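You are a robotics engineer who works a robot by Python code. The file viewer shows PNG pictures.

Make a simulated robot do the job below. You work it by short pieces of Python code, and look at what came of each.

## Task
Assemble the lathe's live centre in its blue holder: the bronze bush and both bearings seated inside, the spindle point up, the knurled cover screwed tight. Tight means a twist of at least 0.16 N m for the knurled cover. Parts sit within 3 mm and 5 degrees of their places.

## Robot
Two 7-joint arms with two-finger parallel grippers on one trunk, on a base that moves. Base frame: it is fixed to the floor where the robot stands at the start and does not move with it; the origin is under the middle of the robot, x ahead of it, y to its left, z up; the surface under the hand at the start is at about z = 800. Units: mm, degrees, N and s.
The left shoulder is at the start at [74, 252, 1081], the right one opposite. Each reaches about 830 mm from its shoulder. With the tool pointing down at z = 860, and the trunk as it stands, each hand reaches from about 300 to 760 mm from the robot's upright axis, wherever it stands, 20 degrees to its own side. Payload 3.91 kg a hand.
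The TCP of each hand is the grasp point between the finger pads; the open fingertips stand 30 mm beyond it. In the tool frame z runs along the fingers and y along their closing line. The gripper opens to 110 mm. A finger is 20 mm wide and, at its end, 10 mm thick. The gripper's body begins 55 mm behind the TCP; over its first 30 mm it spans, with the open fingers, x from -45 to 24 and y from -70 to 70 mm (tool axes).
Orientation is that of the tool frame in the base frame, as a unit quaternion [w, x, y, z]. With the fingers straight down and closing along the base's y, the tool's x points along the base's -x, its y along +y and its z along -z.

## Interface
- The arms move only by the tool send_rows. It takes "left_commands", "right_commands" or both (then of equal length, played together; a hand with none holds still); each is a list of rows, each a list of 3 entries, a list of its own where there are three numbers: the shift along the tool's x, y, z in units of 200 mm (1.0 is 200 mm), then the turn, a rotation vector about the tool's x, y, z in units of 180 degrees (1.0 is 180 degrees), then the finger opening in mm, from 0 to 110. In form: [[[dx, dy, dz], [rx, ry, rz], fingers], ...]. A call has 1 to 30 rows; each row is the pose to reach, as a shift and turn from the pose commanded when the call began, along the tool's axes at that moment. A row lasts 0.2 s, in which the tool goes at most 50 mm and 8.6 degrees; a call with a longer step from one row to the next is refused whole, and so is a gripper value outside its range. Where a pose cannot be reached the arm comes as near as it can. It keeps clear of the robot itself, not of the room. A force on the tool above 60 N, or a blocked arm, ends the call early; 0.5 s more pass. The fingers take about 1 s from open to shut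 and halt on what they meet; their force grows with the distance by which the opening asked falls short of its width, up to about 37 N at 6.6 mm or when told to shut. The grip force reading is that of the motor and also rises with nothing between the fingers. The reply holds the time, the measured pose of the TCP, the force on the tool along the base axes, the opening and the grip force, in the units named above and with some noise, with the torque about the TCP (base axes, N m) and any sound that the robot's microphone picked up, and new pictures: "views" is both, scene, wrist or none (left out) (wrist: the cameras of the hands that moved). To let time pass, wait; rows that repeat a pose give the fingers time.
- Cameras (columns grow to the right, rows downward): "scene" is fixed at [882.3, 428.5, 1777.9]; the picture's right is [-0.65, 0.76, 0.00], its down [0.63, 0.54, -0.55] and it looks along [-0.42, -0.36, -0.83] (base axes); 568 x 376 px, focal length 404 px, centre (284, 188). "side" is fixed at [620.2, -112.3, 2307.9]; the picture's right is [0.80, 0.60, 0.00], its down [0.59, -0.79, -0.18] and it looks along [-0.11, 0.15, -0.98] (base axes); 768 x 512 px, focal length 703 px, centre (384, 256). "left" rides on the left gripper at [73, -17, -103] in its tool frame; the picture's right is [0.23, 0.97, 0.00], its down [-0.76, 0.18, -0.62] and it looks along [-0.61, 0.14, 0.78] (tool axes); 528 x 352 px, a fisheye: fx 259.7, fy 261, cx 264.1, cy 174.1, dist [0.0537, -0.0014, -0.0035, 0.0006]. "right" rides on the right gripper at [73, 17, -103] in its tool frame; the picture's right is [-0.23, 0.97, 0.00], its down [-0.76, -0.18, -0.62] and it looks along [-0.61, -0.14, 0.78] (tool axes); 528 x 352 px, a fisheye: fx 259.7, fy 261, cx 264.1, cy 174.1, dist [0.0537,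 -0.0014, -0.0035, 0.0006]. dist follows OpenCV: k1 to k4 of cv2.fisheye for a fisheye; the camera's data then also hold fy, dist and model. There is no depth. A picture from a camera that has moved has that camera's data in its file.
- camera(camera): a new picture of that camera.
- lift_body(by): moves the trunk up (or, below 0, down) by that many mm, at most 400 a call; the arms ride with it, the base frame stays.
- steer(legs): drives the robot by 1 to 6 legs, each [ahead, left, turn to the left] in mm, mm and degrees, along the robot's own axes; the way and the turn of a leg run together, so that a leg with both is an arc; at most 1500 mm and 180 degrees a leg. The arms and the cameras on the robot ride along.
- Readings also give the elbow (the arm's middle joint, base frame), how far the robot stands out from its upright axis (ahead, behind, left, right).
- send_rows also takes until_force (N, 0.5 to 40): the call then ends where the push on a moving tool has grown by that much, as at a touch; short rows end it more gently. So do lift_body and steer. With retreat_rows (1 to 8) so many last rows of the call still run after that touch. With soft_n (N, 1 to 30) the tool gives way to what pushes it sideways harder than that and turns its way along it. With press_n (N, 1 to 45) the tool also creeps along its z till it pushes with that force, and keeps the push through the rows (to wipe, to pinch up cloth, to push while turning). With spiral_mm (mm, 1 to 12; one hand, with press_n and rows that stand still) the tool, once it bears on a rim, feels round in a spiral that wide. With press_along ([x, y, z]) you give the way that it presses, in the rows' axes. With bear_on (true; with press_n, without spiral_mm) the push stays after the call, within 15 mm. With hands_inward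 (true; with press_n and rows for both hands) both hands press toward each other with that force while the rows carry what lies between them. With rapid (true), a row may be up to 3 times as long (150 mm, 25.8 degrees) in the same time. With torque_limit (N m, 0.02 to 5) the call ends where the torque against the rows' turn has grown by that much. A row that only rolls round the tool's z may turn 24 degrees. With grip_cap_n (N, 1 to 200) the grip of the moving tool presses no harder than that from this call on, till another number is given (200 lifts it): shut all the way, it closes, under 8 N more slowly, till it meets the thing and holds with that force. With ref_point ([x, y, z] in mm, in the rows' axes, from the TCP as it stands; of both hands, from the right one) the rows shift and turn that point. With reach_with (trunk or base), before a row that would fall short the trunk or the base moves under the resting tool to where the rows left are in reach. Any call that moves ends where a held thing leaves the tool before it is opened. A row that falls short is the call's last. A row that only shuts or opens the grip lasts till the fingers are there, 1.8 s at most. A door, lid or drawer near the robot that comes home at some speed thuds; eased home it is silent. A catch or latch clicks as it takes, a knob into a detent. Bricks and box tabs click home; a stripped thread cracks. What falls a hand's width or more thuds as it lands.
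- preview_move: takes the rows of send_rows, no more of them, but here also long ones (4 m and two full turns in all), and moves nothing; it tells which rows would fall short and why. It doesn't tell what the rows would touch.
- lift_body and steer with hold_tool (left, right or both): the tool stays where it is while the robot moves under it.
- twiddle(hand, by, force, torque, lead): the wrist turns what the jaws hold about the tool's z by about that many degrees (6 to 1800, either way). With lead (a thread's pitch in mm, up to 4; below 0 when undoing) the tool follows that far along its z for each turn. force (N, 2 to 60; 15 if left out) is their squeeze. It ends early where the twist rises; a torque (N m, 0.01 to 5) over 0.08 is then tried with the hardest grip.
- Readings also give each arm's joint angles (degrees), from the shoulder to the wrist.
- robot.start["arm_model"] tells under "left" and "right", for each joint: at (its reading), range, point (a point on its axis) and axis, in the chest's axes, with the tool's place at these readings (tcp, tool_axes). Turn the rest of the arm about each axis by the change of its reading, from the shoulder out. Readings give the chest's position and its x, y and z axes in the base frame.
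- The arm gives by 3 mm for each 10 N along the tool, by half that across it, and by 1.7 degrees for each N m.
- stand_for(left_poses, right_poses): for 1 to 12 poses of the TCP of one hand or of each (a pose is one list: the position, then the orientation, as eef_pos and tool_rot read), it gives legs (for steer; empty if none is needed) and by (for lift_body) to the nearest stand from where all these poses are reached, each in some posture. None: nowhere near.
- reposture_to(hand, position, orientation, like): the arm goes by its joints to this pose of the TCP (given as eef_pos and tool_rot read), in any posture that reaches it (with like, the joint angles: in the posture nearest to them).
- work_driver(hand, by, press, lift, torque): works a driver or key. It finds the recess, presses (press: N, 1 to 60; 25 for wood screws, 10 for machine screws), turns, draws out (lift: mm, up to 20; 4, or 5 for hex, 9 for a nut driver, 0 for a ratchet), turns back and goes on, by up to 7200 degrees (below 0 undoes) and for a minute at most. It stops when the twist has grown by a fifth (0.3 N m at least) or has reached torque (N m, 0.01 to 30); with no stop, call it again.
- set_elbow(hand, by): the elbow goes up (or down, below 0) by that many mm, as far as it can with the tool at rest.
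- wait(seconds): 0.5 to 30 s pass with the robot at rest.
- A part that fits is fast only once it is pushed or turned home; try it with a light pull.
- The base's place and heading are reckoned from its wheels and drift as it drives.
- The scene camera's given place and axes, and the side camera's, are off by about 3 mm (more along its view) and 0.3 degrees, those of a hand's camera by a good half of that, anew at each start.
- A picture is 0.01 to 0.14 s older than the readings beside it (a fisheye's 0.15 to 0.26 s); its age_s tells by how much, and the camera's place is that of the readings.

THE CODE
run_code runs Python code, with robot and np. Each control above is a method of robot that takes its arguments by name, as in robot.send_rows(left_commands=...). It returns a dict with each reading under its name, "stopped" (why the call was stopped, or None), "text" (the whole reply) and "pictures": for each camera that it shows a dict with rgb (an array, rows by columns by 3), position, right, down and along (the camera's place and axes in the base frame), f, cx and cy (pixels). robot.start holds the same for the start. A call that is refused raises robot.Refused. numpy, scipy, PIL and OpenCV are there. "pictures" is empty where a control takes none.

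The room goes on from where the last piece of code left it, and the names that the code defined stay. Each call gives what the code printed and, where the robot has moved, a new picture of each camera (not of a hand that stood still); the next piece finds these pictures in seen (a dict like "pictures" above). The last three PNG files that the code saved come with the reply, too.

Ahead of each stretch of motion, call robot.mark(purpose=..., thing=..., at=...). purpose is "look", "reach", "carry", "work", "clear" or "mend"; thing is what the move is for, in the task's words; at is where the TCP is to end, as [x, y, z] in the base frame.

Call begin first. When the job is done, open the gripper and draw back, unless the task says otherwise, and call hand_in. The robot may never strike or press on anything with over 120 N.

Request:
begin()

```text
The code runs in /workdir/runs/start0.
time: 0.0
left_eef_pos: [481.4, 291.3, 1169.4]
left_tool_rot: [0.001, 0.0, 1.0, 0.0]
left_ft_force: [0.5, 1.0, 0.2]
left_ft_torque: [0.02, -0.01, 0.02]
left_gripper_width: 109.7
left_gripper_force: 0.1
left_joint angles: [154.4, 47.5, -88.6, 90.0, -65.8, 115.2, -131.7]
left_elbow: [276.7, 480.1, 1217.8]
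right_eef_pos: [341.7, -130.5, 1219.8]
right_tool_rot: [0.001, 0.002, 1.0, 0.0]
right_ft_force: [1.4, -0.7, 0.5]
right_ft_torque: [-0.01, -0.01, 0.02]
right_gripper_width: 110.0
right_gripper_force: 0.0
right_joint angles: [155.5, 30.9, -69.2, 104.3, 132.4, -115.2, 89.2]
right_elbow: [313.8, -398.6, 1260.9]
trunk travel left (down, up): [-344.0, 170.0]
robot x, y, heading: [3.3, 2.2, -0.1]
stands out: [535.0, 308.0, 546.0, 470.0]
chest position: [57.6, -0.8, 1091.3]
chest axes: [[0.8563, 0.0, -0.5165], [0.0, 1.0, 0.0], [0.5165, 0.0, 0.8563]]
at 0 s; pictures: scene, right, left, side
```

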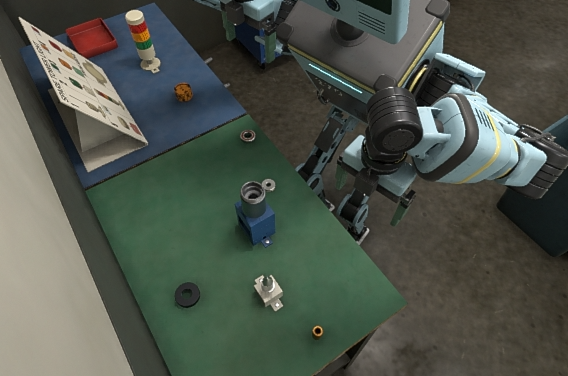

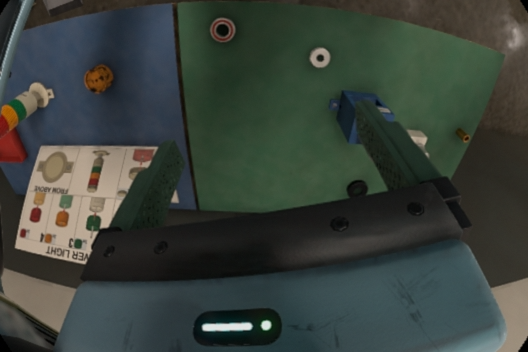

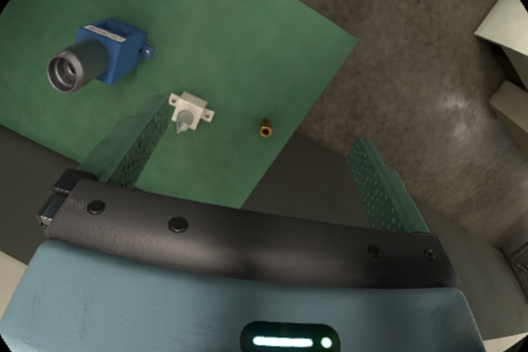

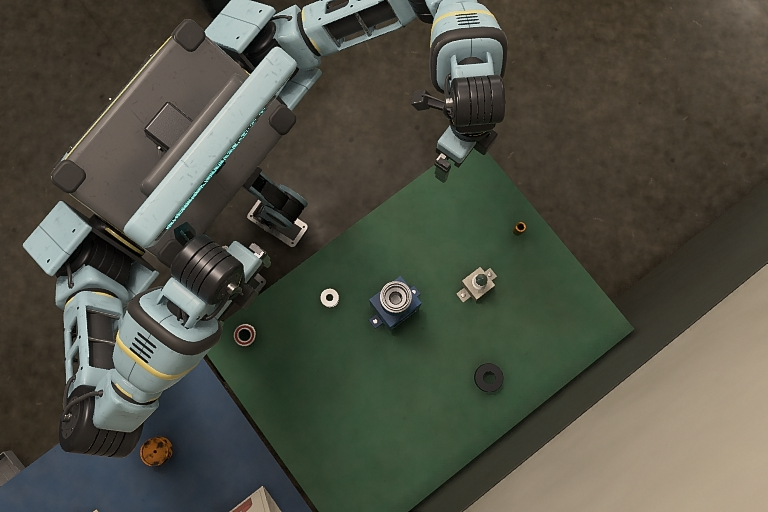

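```python
from PIL import Image
import cv2
S=robot.start
print(S.keys())
print(S['text'])
P=S['pictures']
for k,v in P.items():
    print(k,{a:b for a,b in v.items() if a!='rgb'})
def crop(p,x0,y0,x1,y1,s,name):
    im=Image.fromarray(np.asarray(p['rgb'] if isinstance(p,dict) else p).astype(np.uint8)).crop((x0,y0,x1,y1)).resize((int((x1-x0)*s),int((y1-y0)*s)),Image.BICUBIC); im.save(name)
crop(P['side'],210,190,560,420,4,'a.png')
crop(P['scene'],150,110,370,360,5,'b.png')
crop(P['left'],20,0,300,170,5,'c.png')
print(S['arm_model'])
```

```text
dict_keys(['stopped', 'text', 'time', 'left_eef_pos', 'left_tool_rot', 'left_ft_force', 'left_ft_torque', 'left_gripper_width', 'left_gripper_force', 'left_joint angles', 'left_elbow', 'right_eef_pos', 'right_tool_rot', 'right_ft_force', 'right_ft_torque', 'right_gripper_width', 'right_gripper_force', 'right_joint angles', 'right_elbow', 'trunk travel left (down, up)', 'robot x, y, heading', 'stands out', 'chest position', 'chest axes', 'pictures', 'arm_model'])
time: 0.0
left_eef_pos: [481.4, 291.3, 1169.4]
left_tool_rot: [0.001, 0.0, 1.0, 0.0]
left_ft_force: [0.5, 1.0, 0.2]
left_ft_torque: [0.02, -0.01, 0.02]
left_gripper_width: 109.7
left_gripper_force: 0.1
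left_joint angles: [154.4, 47.5, -88.6, 90.0, -65.8, 115.2, -131.7]
left_elbow: [276.7, 480.1, 1217.8]
right_eef_pos: [341.7, -130.5, 1219.8]
right_tool_rot: [0.001, 0.002, 1.0, 0.0]
right_ft_force: [1.4, -0.7, 0.5]
right_ft_torque: [-0.01, -0.01, 0.02]
right_gripper_width: 110.0
right_gripper_force: 0.0
right_joint angles: [155.5, 30.9, -69.2, 104.3, 132.4, -115.2, 89.2]
right_elbow: [313.8, -398.6, 1260.9]
trunk travel left (down, up): [-344.0, 170.0]
robot x, y, heading: [3.3, 2.2, -0.1]
stands out: [535.0, 308.0, 546.0, 470.0]
chest position: [57.6, -0.8, 1091.3]
chest axes: [[0.8563, 0.0, -0.5165], [0.0, 1.0, 0.0], [0.5165, 0.0, 0.8563]]
scene {'position': array([ 882.3,  428.5, 1777.9]), 'right': array([-0.6489,  0.7609,  0.    ]), 'down': array([ 0.6333,  0.54  , -0.5544]), 'along': array([-0.4218, -0.3597, -0.8322]), 'f': 403.5, 'cx': 284.0, 'cy': 188.0, 'age_s': 0.084}
right {'position': array([ 269.4, -111.9, 1321.5]), 'right': array([0.2285, 0.9735, 0.002 ]), 'down': array([ 0.7611, -0.1799,  0.6232]), 'along': array([ 0.607 , -0.1408, -0.7821]), 'f': 259.7, 'cx': 264.1, 'cy': 174.1, 'fy': 261.0, 'dist': array([ 0.0537, -0.0014, -0.0035,  0.0006]), 'model': 'fisheye', 'age_s': 0.189}
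left {'position': array([ 410. ,  274.5, 1272.7]), 'right': array([-2.267e-01,  9.740e-01,  4.000e-04]), 'down': array([0.7609, 0.1769, 0.6244]), 'along': array([ 0.608 ,  0.1419, -0.7811]), 'f': 259.7, 'cx': 264.1, 'cy': 174.1, 'fy': 261.0, 'dist': array([ 0.0537, -0.0014, -0.0035,  0.0006]), 'model': 'fisheye', 'age_s': 0.228}
side {'position': array([ 620.2, -112.3, 2307.9]), 'right': array([0.8028, 0.5962, 0.    ]), 'down': array([ 0.5862, -0.7894, -0.1819]), 'along': array([-0.1084,  0.146 , -0.9833]), 'f': 703.4, 'cx': 384.0, 'cy': 256.0, 'age_s': 0.079}
{'left': {'at': [154.44, 47.47, -88.59, 90.01, -65.83, 115.16, -131.7], 'range': [[-66.0, 170.0], [-23.0, 147.0], [-147.0, 147.0], [2.0, 144.0], [-164.0, 164.0], [-115.0, 115.0], [-172.0, 172.0]], 'point': [[20.0, 182.0, 0.0], [20.0, 252.0, 0.0], [49.1, 325.6, 60.9], [125.9, 477.0, 223.2], [163.7, 432.7, 307.9], [225.5, 291.5, 448.9], [253.9, 291.5, 401.8]], 'axis': [[0.0, -1.0, 0.0], [-0.9021, 0.0, 0.4314], [-0.2916, -0.7369, -0.6098], [0.9097, -0.0167, -0.4149], [-0.2956, 0.6758, -0.6752], [0.6386, 0.6654, 0.3865], [-0.5174, -0.0005, 0.8557]], 'slides': [False, False, False, False, False, False, False], 'tcp': [323.8, 291.6, 286.3], 'tool_axes': [[-0.8557, -0.0002, -0.5174], [-0.0004, 1.0, 0.0003], [0.5174, 0.0005, -0.8557]]}, 'right': {'at': [155.53, 30.88, -69.24, 104.32, 132.4, -115.17, 89.19], 'range': [[-66.0, 170.0], [-23.0, 147.0], [-147.0, 147.0], [2.0, 144.0], [-164.0, 164.0], [-115.0, 115.0], [-172.0, 172.0]], 'point': [[20.0, -182.0, 0.0], [20.0, -252.0, 0.0], [55.5, -303.2, 78.0], [134.6, -398.7, 277.5], [123.6, -318.8, 341.1], [80.1, -129.8, 418.9], [108.5, -129.7, 371.8]], 'axis': [[0.0, -1.0, 0.0], [0.9102, 0.0, -0.4142], [0.3555, -0.5132, 0.7812], [-0.9264, -0.3043, 0.2217], [-0.208, 0.9046, 0.3722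], [0.8564, -0.0154, 0.5161], [0.5162, 0.001, -0.8565]], 'slides': [False, False, False, False, False, False, False], 'tcp': [178.2, -129.6, 256.1], 'tool_axes': [[-0.8565, 0.0013, -0.5162], [0.0006, 1.0, 0.0015], [0.5162, 0.001, -0.8565]]}}
at 0 s; pictures: a.png, b.png, c.png
```

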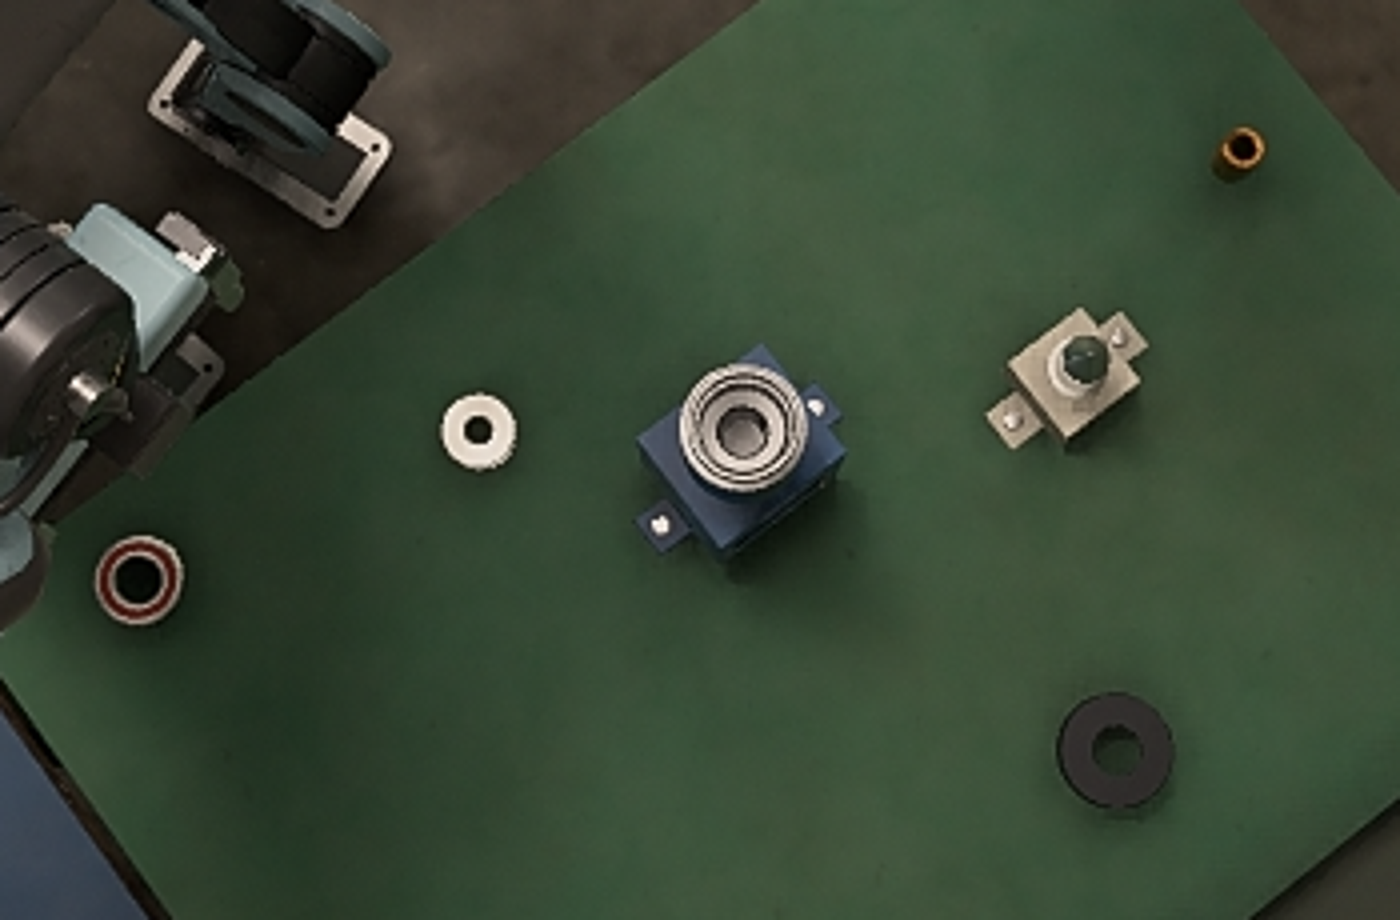

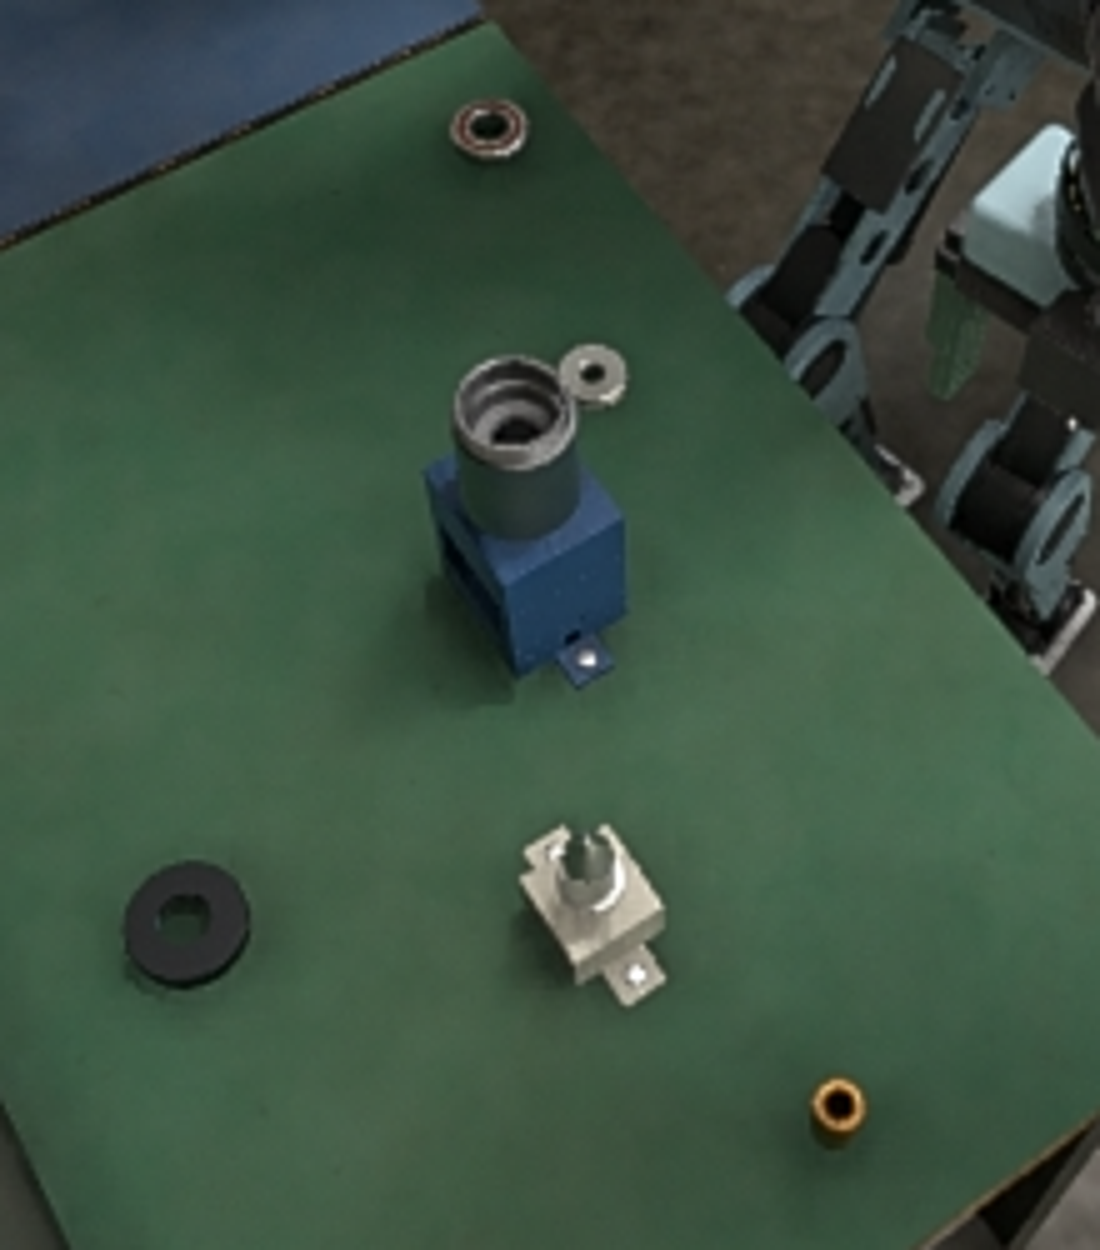

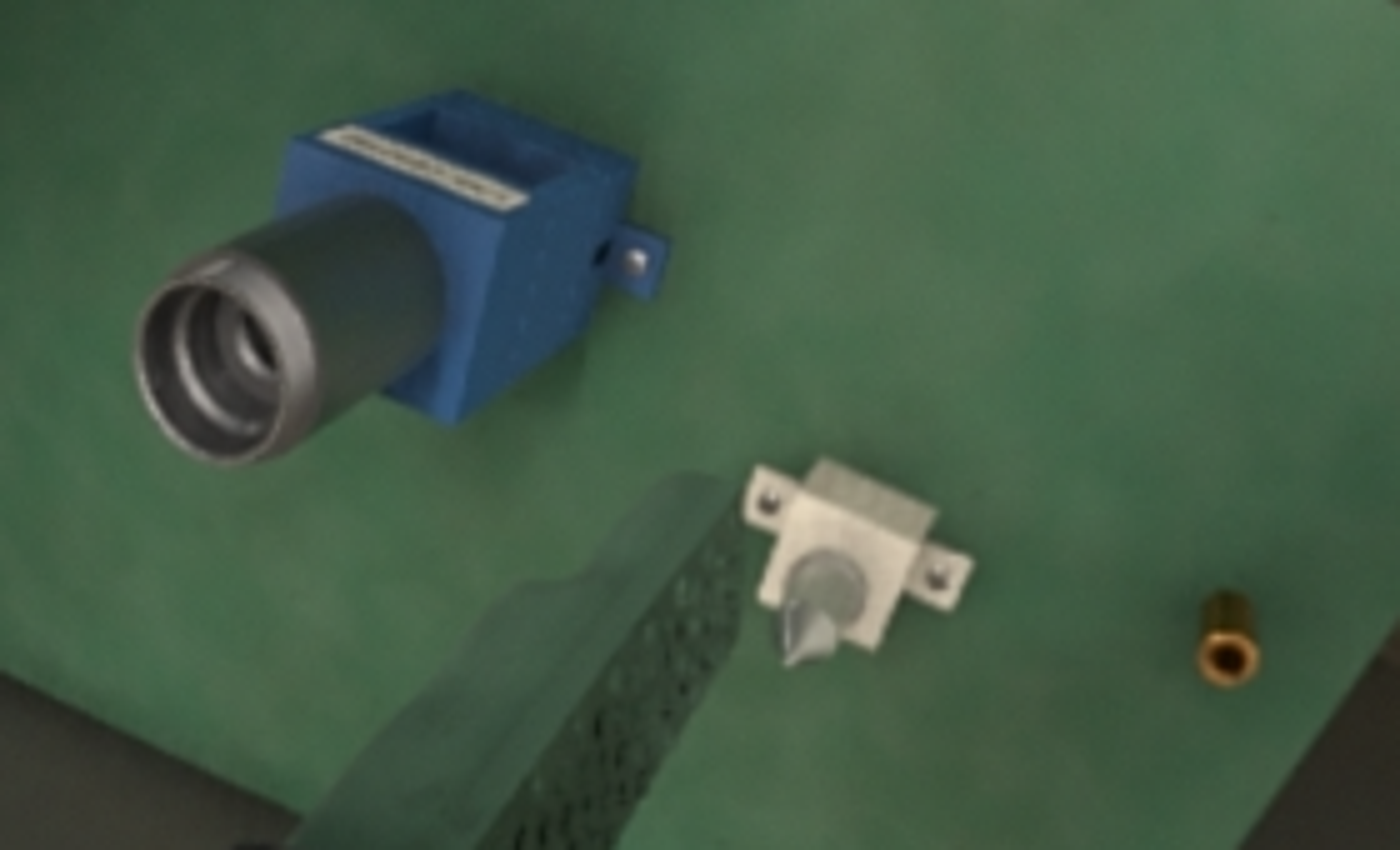

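```python
from scipy.spatial.transform import Rotation as Rot
from scipy.optimize import least_squares
def ray(p,u,v):
    if p.get('model')=='fisheye':
        K=np.array([[p['f'],0,p['cx']],[0,p['fy'],p['cy']],[0,0,1.]])
        x,y=cv2.fisheye.undistortPoints(np.array([[[u,v]]],float),K,np.array(p['dist'],float))[0,0]
    else:
        x,y=(u-p['cx'])/p['f'],(v-p['cy'])/p['f']
    d=x*np.array(p['right'])+y*np.array(p['down'])+np.array(p['along'])
    return np.array(p['position'],float),d/np.linalg.norm(d)
def proj(p,X):
    X=np.atleast_2d(np.array(X,float))-np.array(p['position'])
    c=np.stack([X@p['right'],X@p['down'],X@p['along']],1)
    if p.get('model')=='fisheye':
        r=np.hypot(c[:,0],c[:,1]); th=np.arctan2(r,c[:,2]); k=p['dist']
        td=th*(1+k[0]*th**2+k[1]*th**4+k[2]*th**6+k[3]*th**8)
        s=td/np.maximum(r,1e-9)
        return np.stack([p['cx']+p['f']*c[:,0]*s,p['cy']+p['fy']*c[:,1]*s],1)
    return np.stack([p['cx']+p['f']*c[:,0]/c[:,2],p['cy']+p['f']*c[:,1]/c[:,2]],1)
def onz(p,u,v,z):
    o,d=ray(p,u,v); return o+d*(z-o[2])/d[2]
def tri(obs):
    A=np.zeros((3,3));b=np.zeros(3)
    for p,u,v in obs:
        o,d=ray(p,u,v);M=np.eye(3)-np.outer(d,d);A+=M;b+=M@o
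    X=np.linalg.solve(A,b)
    return X,[np.round(proj(p,X)[0]-[u,v],1) for p,u,v in obs]
def avg(cam,n=8):
    L=[robot.camera(camera=cam)['pictures'][cam] for i in range(n)]
    p=dict(L[-1]); p['rgb']=np.mean([l['rgb'].astype(float) for l in L],0)
    for k in ('position','right','down','along'): p[k]=np.mean([l[k] for l in L],0)
    return p
A0={c:avg(c,8) for c in ('scene','side','left','right')}
np.set_printoptions(precision=2,suppress=True)
crop(A0['side'],355,255,435,335,12,'a.png')
crop(A0['scene'],225,170,295,250,12,'b.png')
crop(A0['right'],190,0,400,130,6,'c.png')
for c in A0: print(c,A0[c]['position'])
```

```text
scene [ 882.3  428.5 1777.9]
side [ 620.2 -112.3 2307.9]
left [ 410.   274.5 1272.7]
right [ 269.4 -111.9 1321.5]
at 0 s; pictures: a.png, b.png, c.png
```

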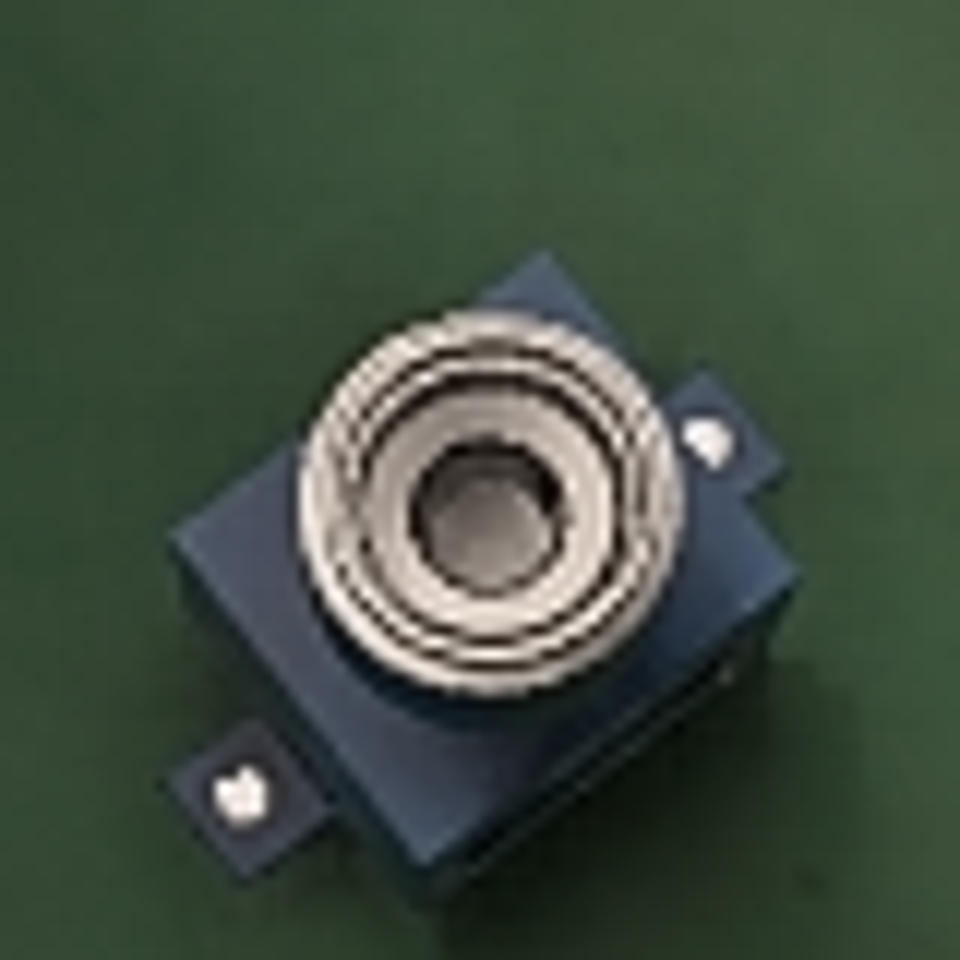

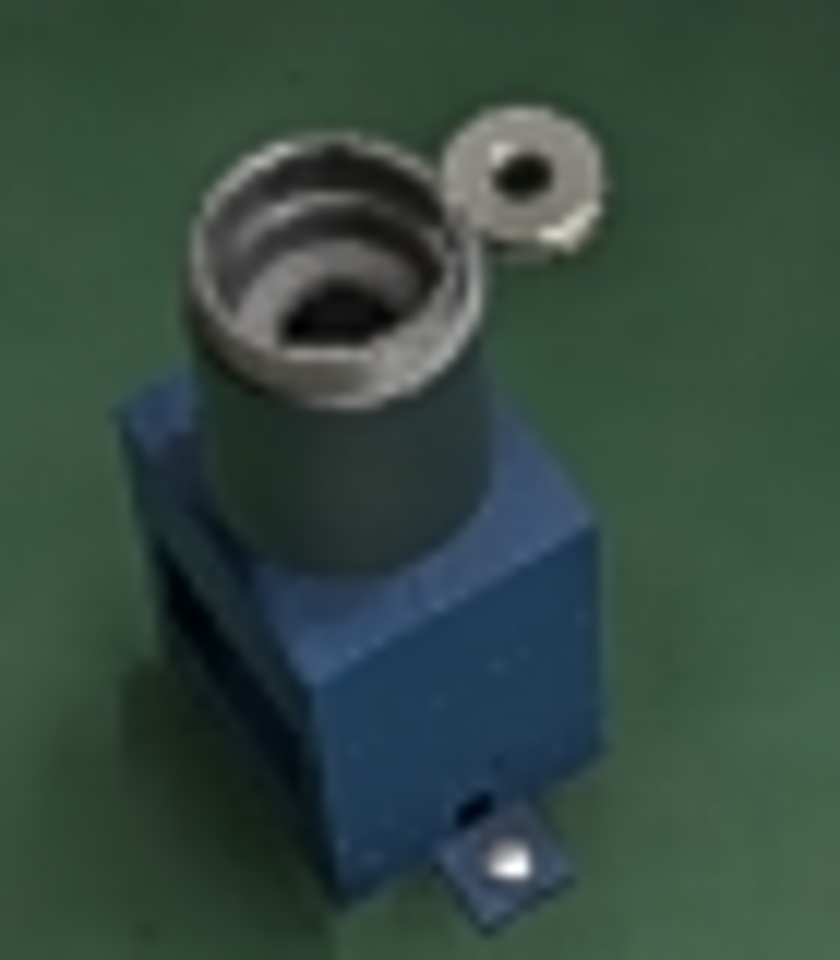

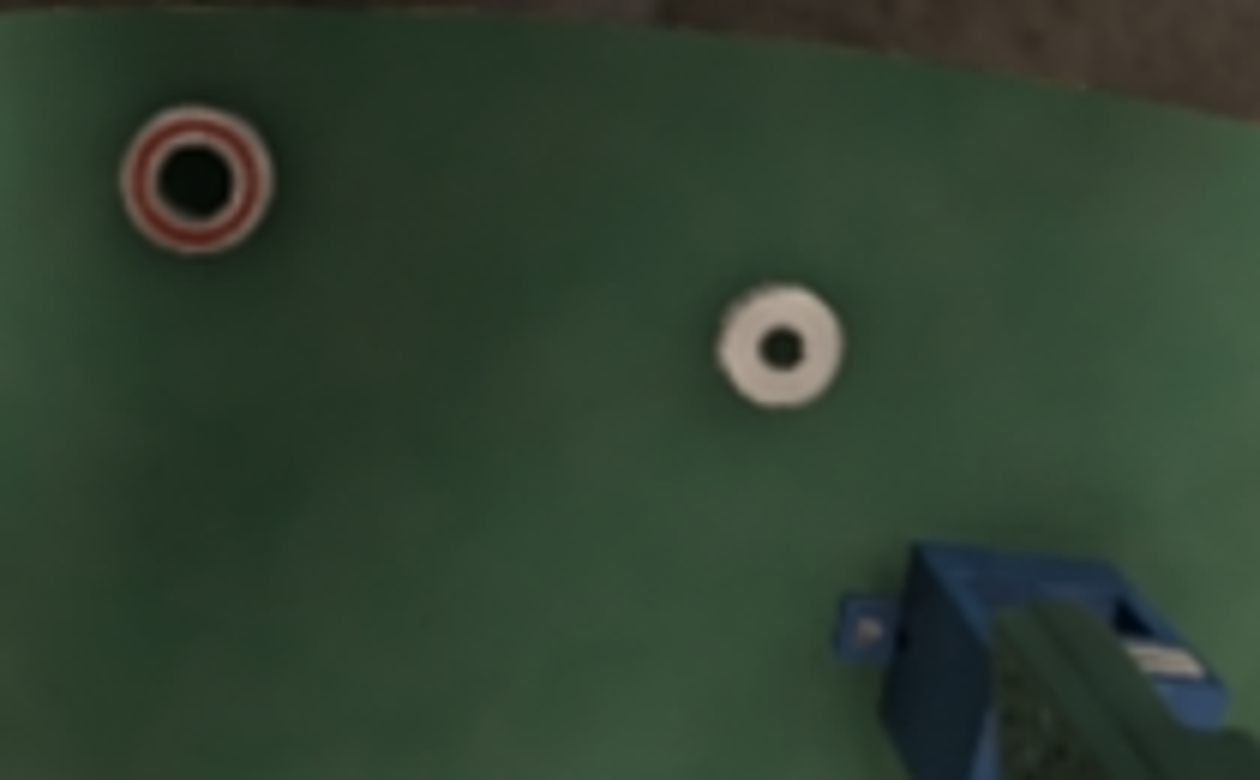

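```python
def multi(items,name,size=600):
    ims=[]
    for p,u,v,h in items:
        im=Image.fromarray(np.clip(p['rgb'],0,255).astype(np.uint8)).crop((u-h,v-h,u+h,v+h)).resize((size,size),Image.BICUBIC); ims.append(np.array(im))
    Image.fromarray(np.hstack(ims)).save(name)
sc,sd,lf,rt=A0['scene'],A0['side'],A0['left'],A0['right']
multi([(sc,268,288,20),(sd,478,284,20),(lf,186,116,20)],'a.png')
multi([(sc,318,332,10),(sd,520,228,10),(lf,265,128,15)],'b.png')
multi([(sc,187,295,20),(sd,489,378,20),(rt,357,186,20)],'c.png')
print('red',tri([(sd,210+139/4,190+579/4),(sc,150+489/5,110+125/5),(rt,190+196/6,179/6)]))
print('white',tri([(sd,210+479/4,190+430/4),(sc,225+523/12,170+174/12),(rt,190+782/6,347/6)]))
print('housing top',tri([(sd,355+492/12,255+500/12),(sc,225+332/12,170+245/12),(lf,20+212/5,372/5)]))
print('bush top',tri([(sd,210+1243/4,190+147/4),(sc,150+839/5,110+1104/5),(lf,20+1229/5,659/5)]))
print('screw',tri([(sd,355+708/12,255+442/12),(sc,225+508/12,170+860/12),(lf,20+636/5,262/5)]))
print('screw2',tri([(sd,355+241/12,255+796/12),(rt,190+868/6,630/6)]))
print('cover',tri([(sd,210+1116/4,190+749/4),(sc,150+186/5,110+918/5)]))
print('tip',tri([(sd,210+1088/4,190+354/4),(sc,150+584/5,110+832/5),(lf,20+787/5,665/5)]))
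```

```text
red (array([ 316.87, -201.91,  815.  ]), [array([-1.1, -1. ]), array([0.3, 0.5]), array([-0.5,  1.7])])
white (array([412.2 , -31.32, 808.51]), [array([-1.1, -1. ]), array([-0. ,  0.5]), array([-0.3,  1.2])])
housing top (array([535.09,  34.11, 985.1 ]), [array([-2., -1.]), array([-0.5,  0.4]), array([0.7, 2.1])])
bush top (array([652.34, 333.24, 832.22]), [array([-1.2, -0.7]), array([-0.1,  1. ]), array([-0.6,  0.7])])
screw (array([548.9 ,  85.25, 802.65]), [array([-1.9, -0.6]), array([-0.1,  0.4]), array([0.4, 1.7])])
screw2 (array([523.02, -12.35, 798.41]), [array([ 0.3, -0.7]), array([-0.7,  0.2])])
cover (array([784.53,  33.55, 816.27]), [array([-0.3, -0.4]), array([-0.5,  0.2])])
tip (array([649.06, 177.84, 899.42]), [array([-1.1, -0.7]), array([-0.1,  1.1]), array([-0.9,  0.6])])
at 0 s; pictures: a.png, b.png, c.png
```

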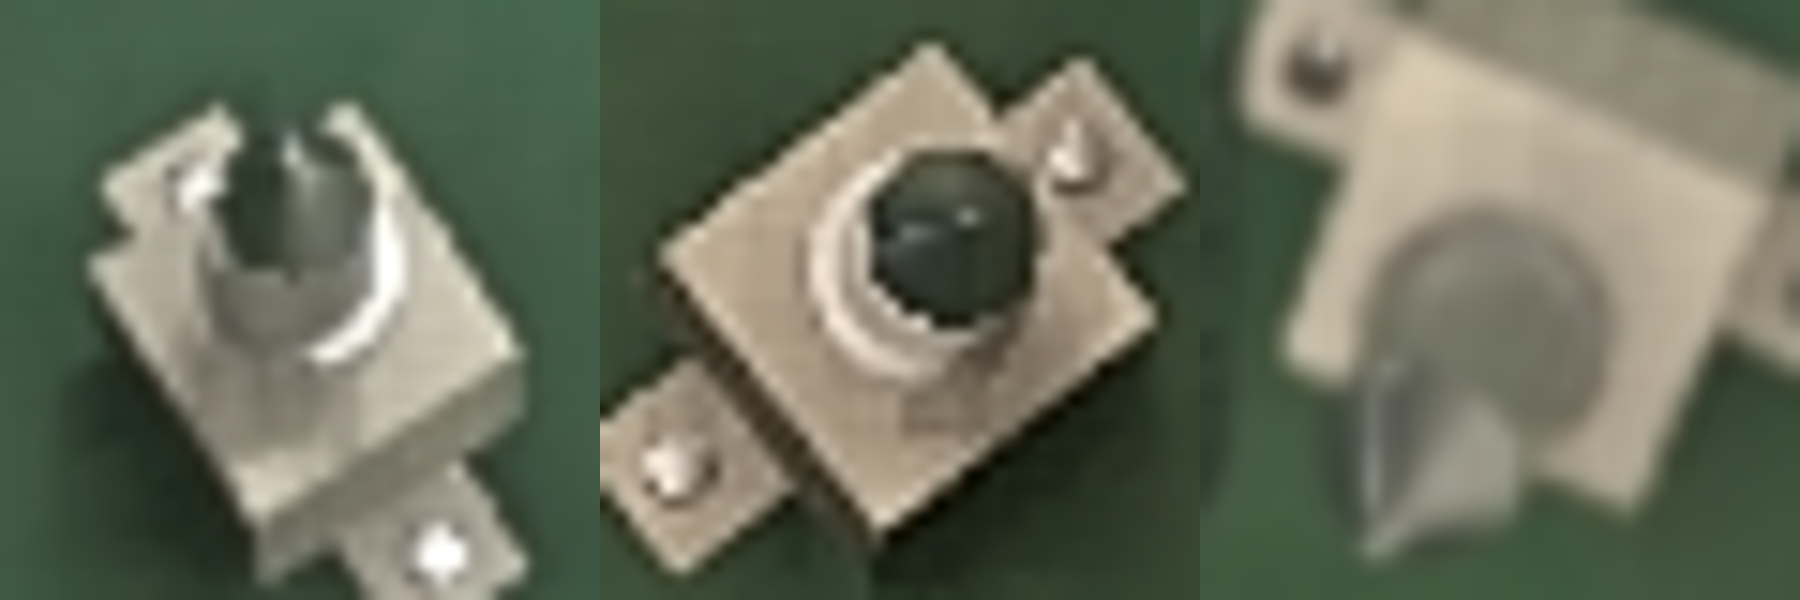

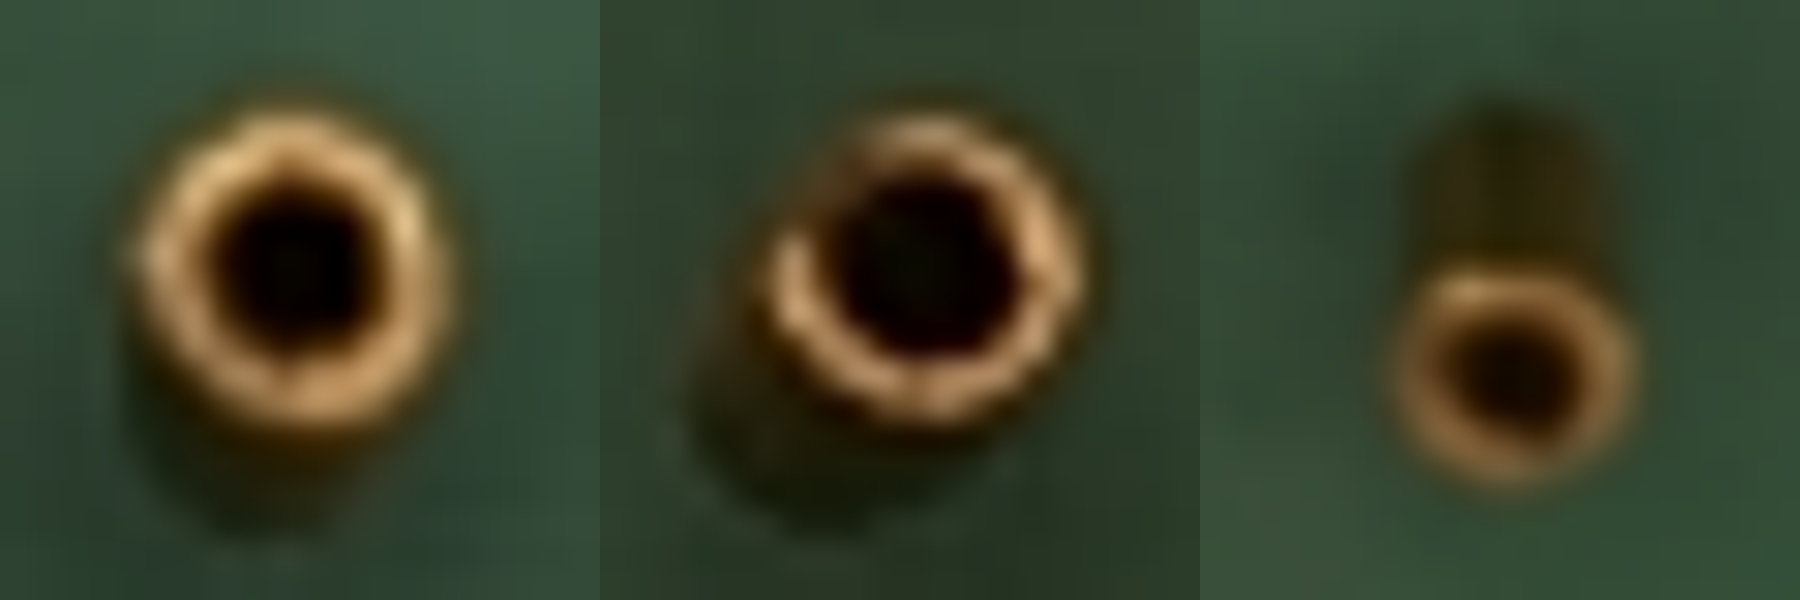

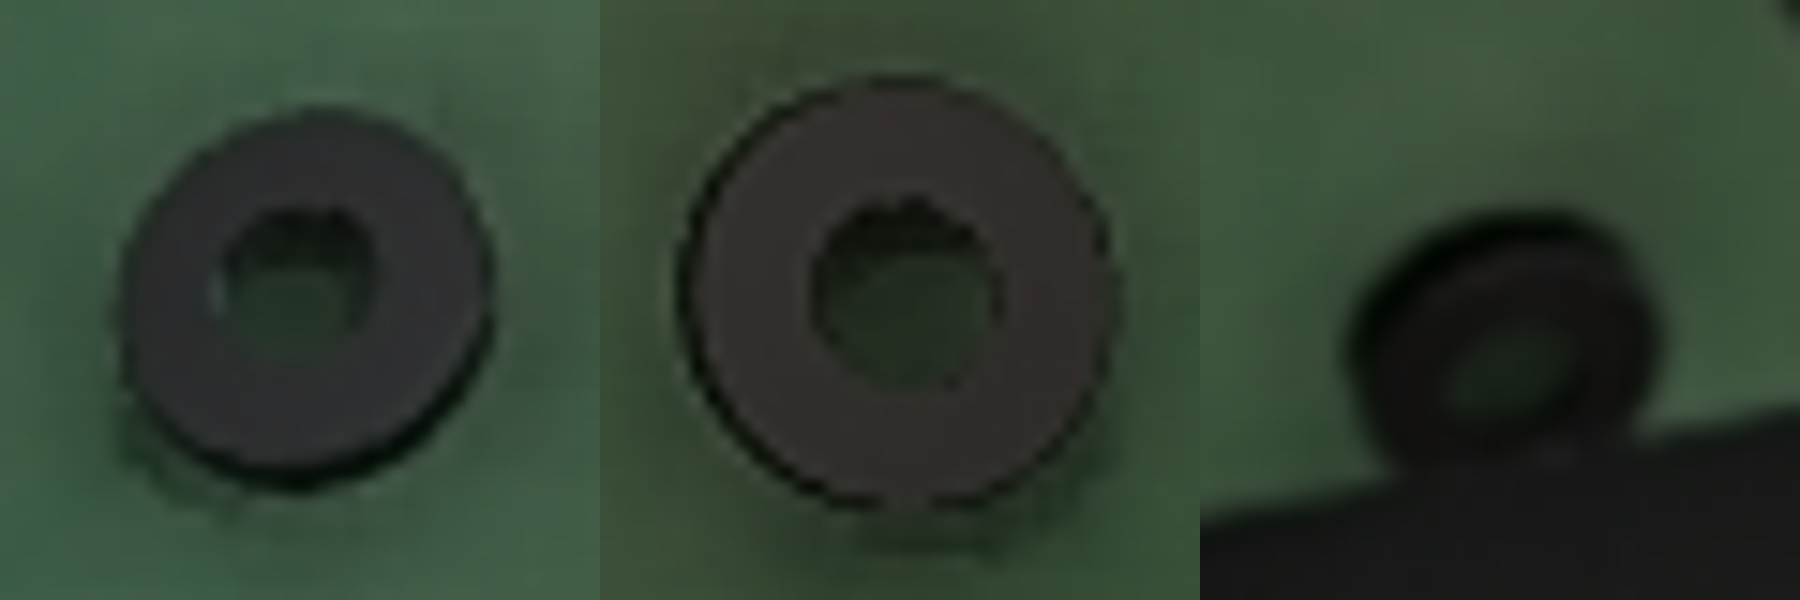

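```python
multi([(lf,68,70,30),(lf,375,175,55),(rt,150,185,55)],'a.png')
multi([(sc,400,207,22),(sc,342,178,22),(sd,462,155,36)],'b.png')
Q=[0,0,1,0]
for h,poses in (('left',[[652,333,850]+Q,[535,34,1070]+Q,[535,34,1000]+Q,[649,178,870]+Q,[535,34,1110]+Q]),('left',[[785,34,833]+Q]),('right',[[785,34,833]+Q]),('right',[[412,-31,833]+Q,[317,-202,833]+Q,[535,34,1090]+Q,[535,34,1000]+Q])):
    r=robot.stand_for(**{h+'_poses':poses}); print(h,r['text'])
```

```text
left legs: [[75.0, 0.0, 0.0]]
by: 0.0
left legs: [[225.0, 75.0, 0.0], [0.0, 0.0, -15.0]]
by: 0.0
right legs: [[225.0, 150.0, 0.0]]
by: 0.0
right legs: [[75.0, 0.0, 0.0]]
by: 100.0
at 0 s; pictures: scene, side, a.png, b.png
```

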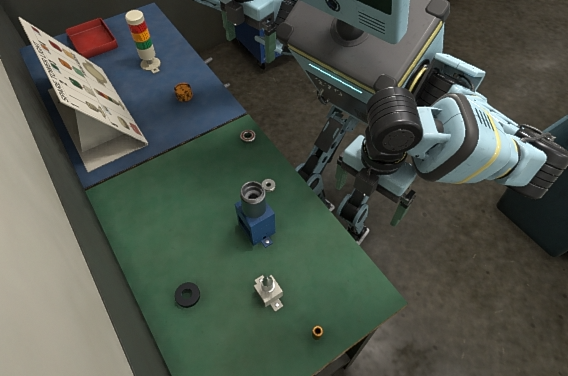

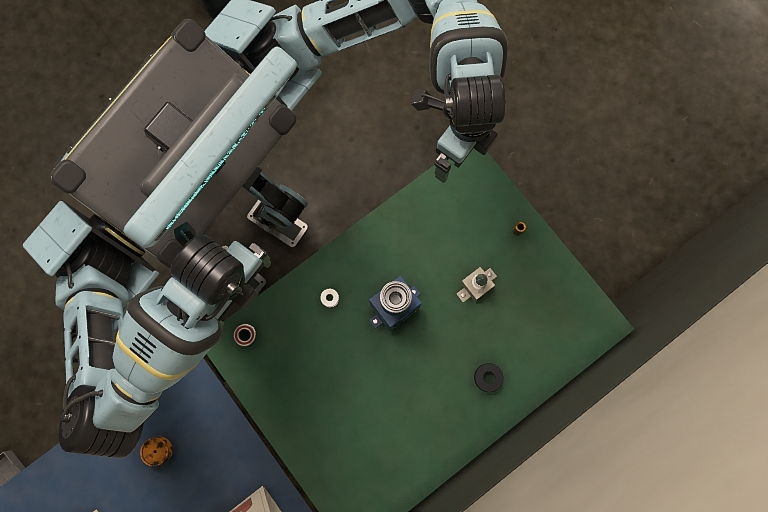

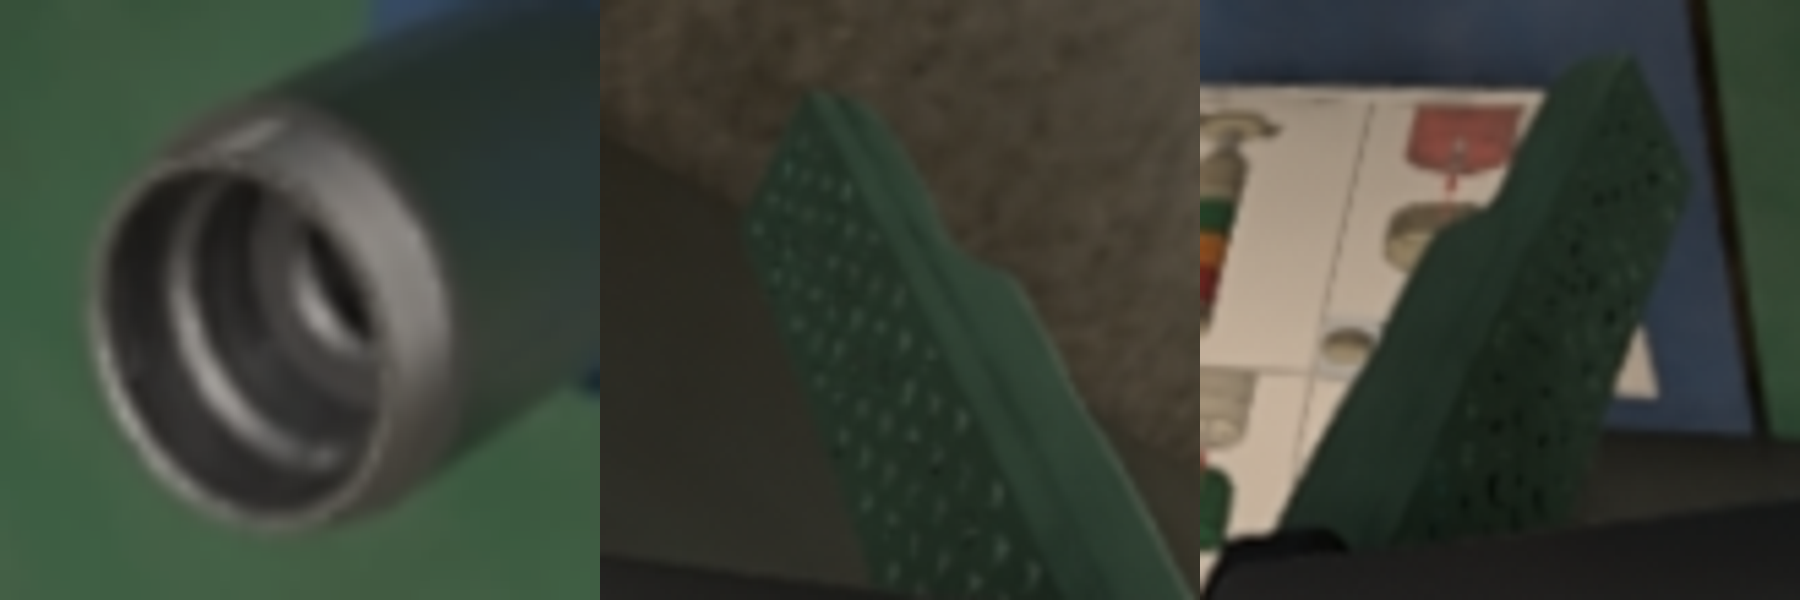

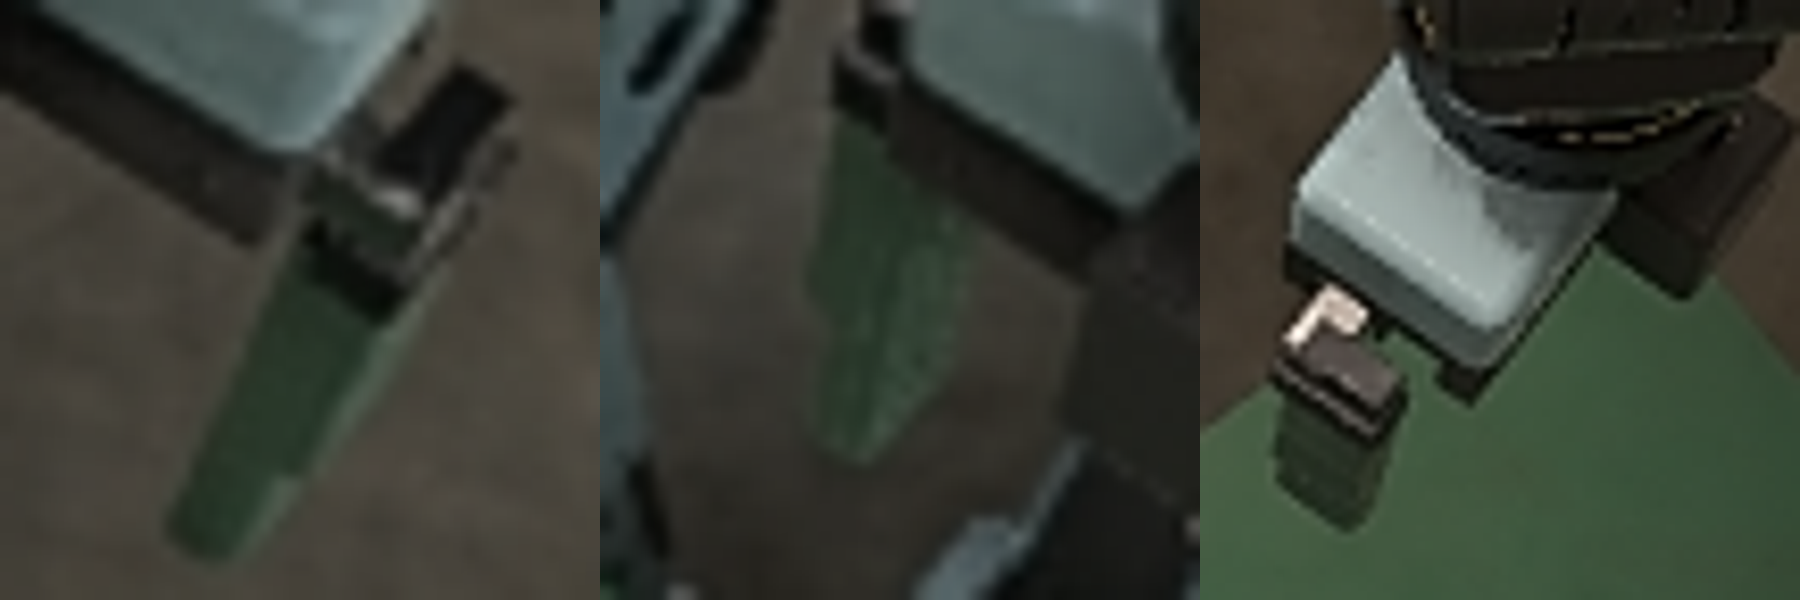

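```python
def R_of(q): return Rot.from_quat([q[1],q[2],q[3],q[0]])
def q_of(R): x,y,z,w=R.as_quat(); return [w,x,y,z]
DOWN=R_of([0,0,1,0])
def Ry(yaw): return Rot.from_euler('z',yaw,degrees=True)*DOWN
last=S
def pose(h,r=None):
    r=r or last
    return np.array(r[h+'_eef_pos'],float),R_of(r[h+'_tool_rot'])
def row(p0,R0,p,R,g):
    return [list(map(float,R0.inv().apply(np.array(p)-p0)/200)),list(map(float,(R0.inv()*R).as_rotvec()/np.pi)),float(g)]
def prev(h,pts):
    p0,R0=pose(h)
    return robot.preview_move(**{h+'_commands':[row(p0,R0,p,Ry(y),60) for p,y in pts]})['text']
print(prev('left',[([652,333,930],0),([652,333,850],0),([652,333,1070],0),([535,34,1070],0),([535,34,1000],0)]))
print(prev('left',[([652,333,930],0),([652,333,850],0),([600,200,1070],-20),([535,34,1070],-40),([535,34,1000],-40)]))
print(prev('right',[([412,-31,930],0),([412,-31,833],0),([412,-31,1050],0),([535,34,1050],0),([535,34,1000],0)]))
print(prev('right',[([317,-202,930],0),([317,-202,833],0),([412,-31,1100],0),([535,34,1090],0),([535,34,1000],0)]))
print(prev('left',[([785,34,930],0),([785,34,833],0)]))
for u,v in [(478,148),(208,355),(634,329),(300,240),(252,215)]: print(onz(sd,u,v,800),onz(sd,u,v,20))
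# finger in the tool frame
p0,R0=pose('left')
for X,Y in [(815,92),(745,215),(850,98),(950,250),(1005,270)]:
    o,d=ray(lf,320+(X-600)*110/600,120+Y*110/600); o=R0.inv().apply(o-p0); d=R0.inv().apply(d)
    print(X,Y,o+d*(55-o[1])/d[1], o+d*(10-o[0])/d[0])
```

```text
every row is in reach
every row is in reach
every row is in reach
right hand would fall short: row 1, 2 (row 1: joint 4 at its end (1 is at the shoulder); short by 22.0 mm and 0.0 degrees; another posture of the arm reaches the last pose; with reach_with the robot looks for a place from which the rows are in reach)
left hand would fall short: row 1, 2 (row 1: the arm is stretched; short by 142.0 mm and 0.0 degrees; no clear posture reaches the last pose from here; it does with the base 200.0 mm ahead and 0.0 to the left; with reach_with the robot looks for a place from which the rows are in reach)
[476.38 435.19 800.  ] [401.98 718.4   20.  ]
[ 281.28 -283.1   800.  ] [ 105.96 -371.46   20.  ]
[977.95 302.94 800.  ] [1163.    517.73   20.  ]
[285.09  30.55 800.  ] [111.75 104.44  20.  ]
[165.64  11.92 800.  ] [-69.49  76.18  20.  ]
815 92 [11.66 55.   24.94] [10.   57.   28.51]
745 215 [-6.63 55.   27.  ] [10.   39.66 -0.87]
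850 98 [15.36 55.   17.69] [10.   61.89 29.33]
950 250 [16.45 55.   -9.75] [10.   63.45  1.28]
1005 270 [ 20.41  55.   -17.63] [10.   69.72 -0.03]
at 0 s; pictures: scene, side
```

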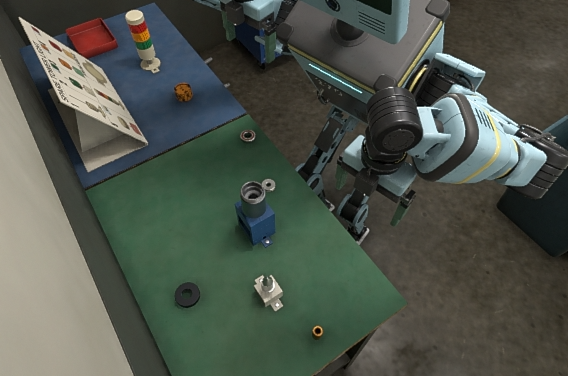

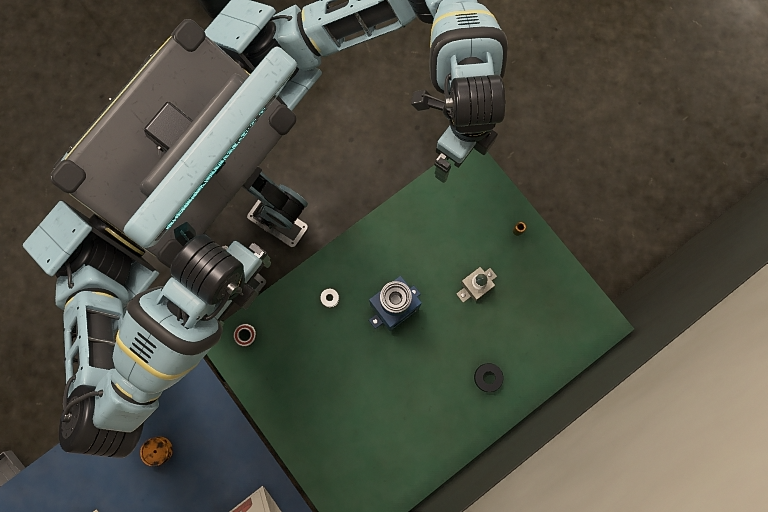

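```python
from scipy.spatial.transform import Slerp
def show(r,h=None):
    print('t',r.get('time'),'stopped:',r['stopped'])
    for hh in ([h] if h else ['left','right']):
        if hh+'_eef_pos' in r:
            R=R_of(r[hh+'_tool_rot'])
            print(hh,r[hh+'_eef_pos'],'rot',np.round((R*DOWN.inv()).as_euler('xyz',degrees=True),2),'F',r[hh+'_ft_force'],'T',r[hh+'_ft_torque'],'w',r[hh+'_gripper_width'],'gf',r[hh+'_gripper_force'],'q',r.get(hh+'_joint angles'))
    known=('time','left_','right_','trunk travel','robot x','stands out','chest axes')
    for l in r['text'].split('\n'):
        if not l.startswith(known) or 'mean' in l: print('  |',l)
def path(pts,rad=60):
    pts=[np.array(p,float) for p in pts]; out=[pts[0]]
    for i in range(1,len(pts)-1):
        a,b,c=pts[i-1],pts[i],pts[i+1]
        la,lc=np.linalg.norm(a-b),np.linalg.norm(c-b)
        ra=min(rad,la*(0.7 if i==1 else 0.5)); rc=min(rad,lc*(0.7 if i==len(pts)-2 else 0.5))
        A=b+(a-b)/la*ra; C=b+(c-b)/lc*rc
        for t in np.linspace(0,1,15): out.append((1-t)**2*A+2*t*(1-t)*b+t*t*C)
    out.append(pts[-1]); out=np.array(out)
    s=np.r_[0,np.cumsum(np.linalg.norm(np.diff(out,axis=0),axis=1))]
    return out,s
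def plan(h,pts,R=None,g=None,g0=None,step=40,n=None,rad=60):
    p0,R0=pose(h); R=R if R is not None else R0
    o,s=path([p0]+list(pts),rad); ang=np.degrees((R0.inv()*R).magnitude())
    n=n or int(min(30,max(2,np.ceil(max(s[-1]/step,ang/7.5)*1.5))))
    sl=Slerp([0,1],Rot.concatenate([R0,R])); rows=[]
    g0=G[h] if g0 is None else g0; g=g0 if g is None else g
    for i in range(1,n+1):
        t=i/n; u=t*t*(3-2*t)
        p=[np.interp(u*s[-1],s,o[:,k]) for k in range(3)]
        rows.append(row(p0,R0,p,sl(u),g0+(g-g0)*u))
    return rows
G={'left':110,'right':110}
def send(h,rows,**k):
    global last
    r=robot.send_rows(**{h+'_commands':rows},**k); last=r; G[h]=rows[-1][2]; show(r,h); return r
def go(h,pts,R=None,g=None,step=40,n=None,rad=60,**k):
    return send(h,plan(h,pts,R,g,None,step,n,rad),**k)
robot.mark(purpose='reach',thing='bronze bush',at=[652,333,905])
go('left',[[645,331,980],[652,333,905]],DOWN,50)
L1=avg('left',6)
print(robot.camera(camera='left')['text'])
u,v=proj(L1,[652,333,825])[0]; print(u,v)
multi([(L1,int(u),int(v),40)],'a.png',900)
```

```text
t 3.0 stopped: None
left [652.6, 333.1, 904.5] rot [0.   0.11 0.  ] F [-0.6, -0.7, 0.0] T [-0.03, -0.03, 0.0] w 51.1 gf 0.1 q [125.7, 36.6, -96.4, 59.9, -85.0, 88.8, -157.0]
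  | left joints allow a turn about the tool's z of: [10.0, -330.0]
  | chest position: [56.6, 0.4, 1089.9]
taken
264.92944471237416 96.79572823669183
at 3 s; pictures: scene, left, side, a.png
```

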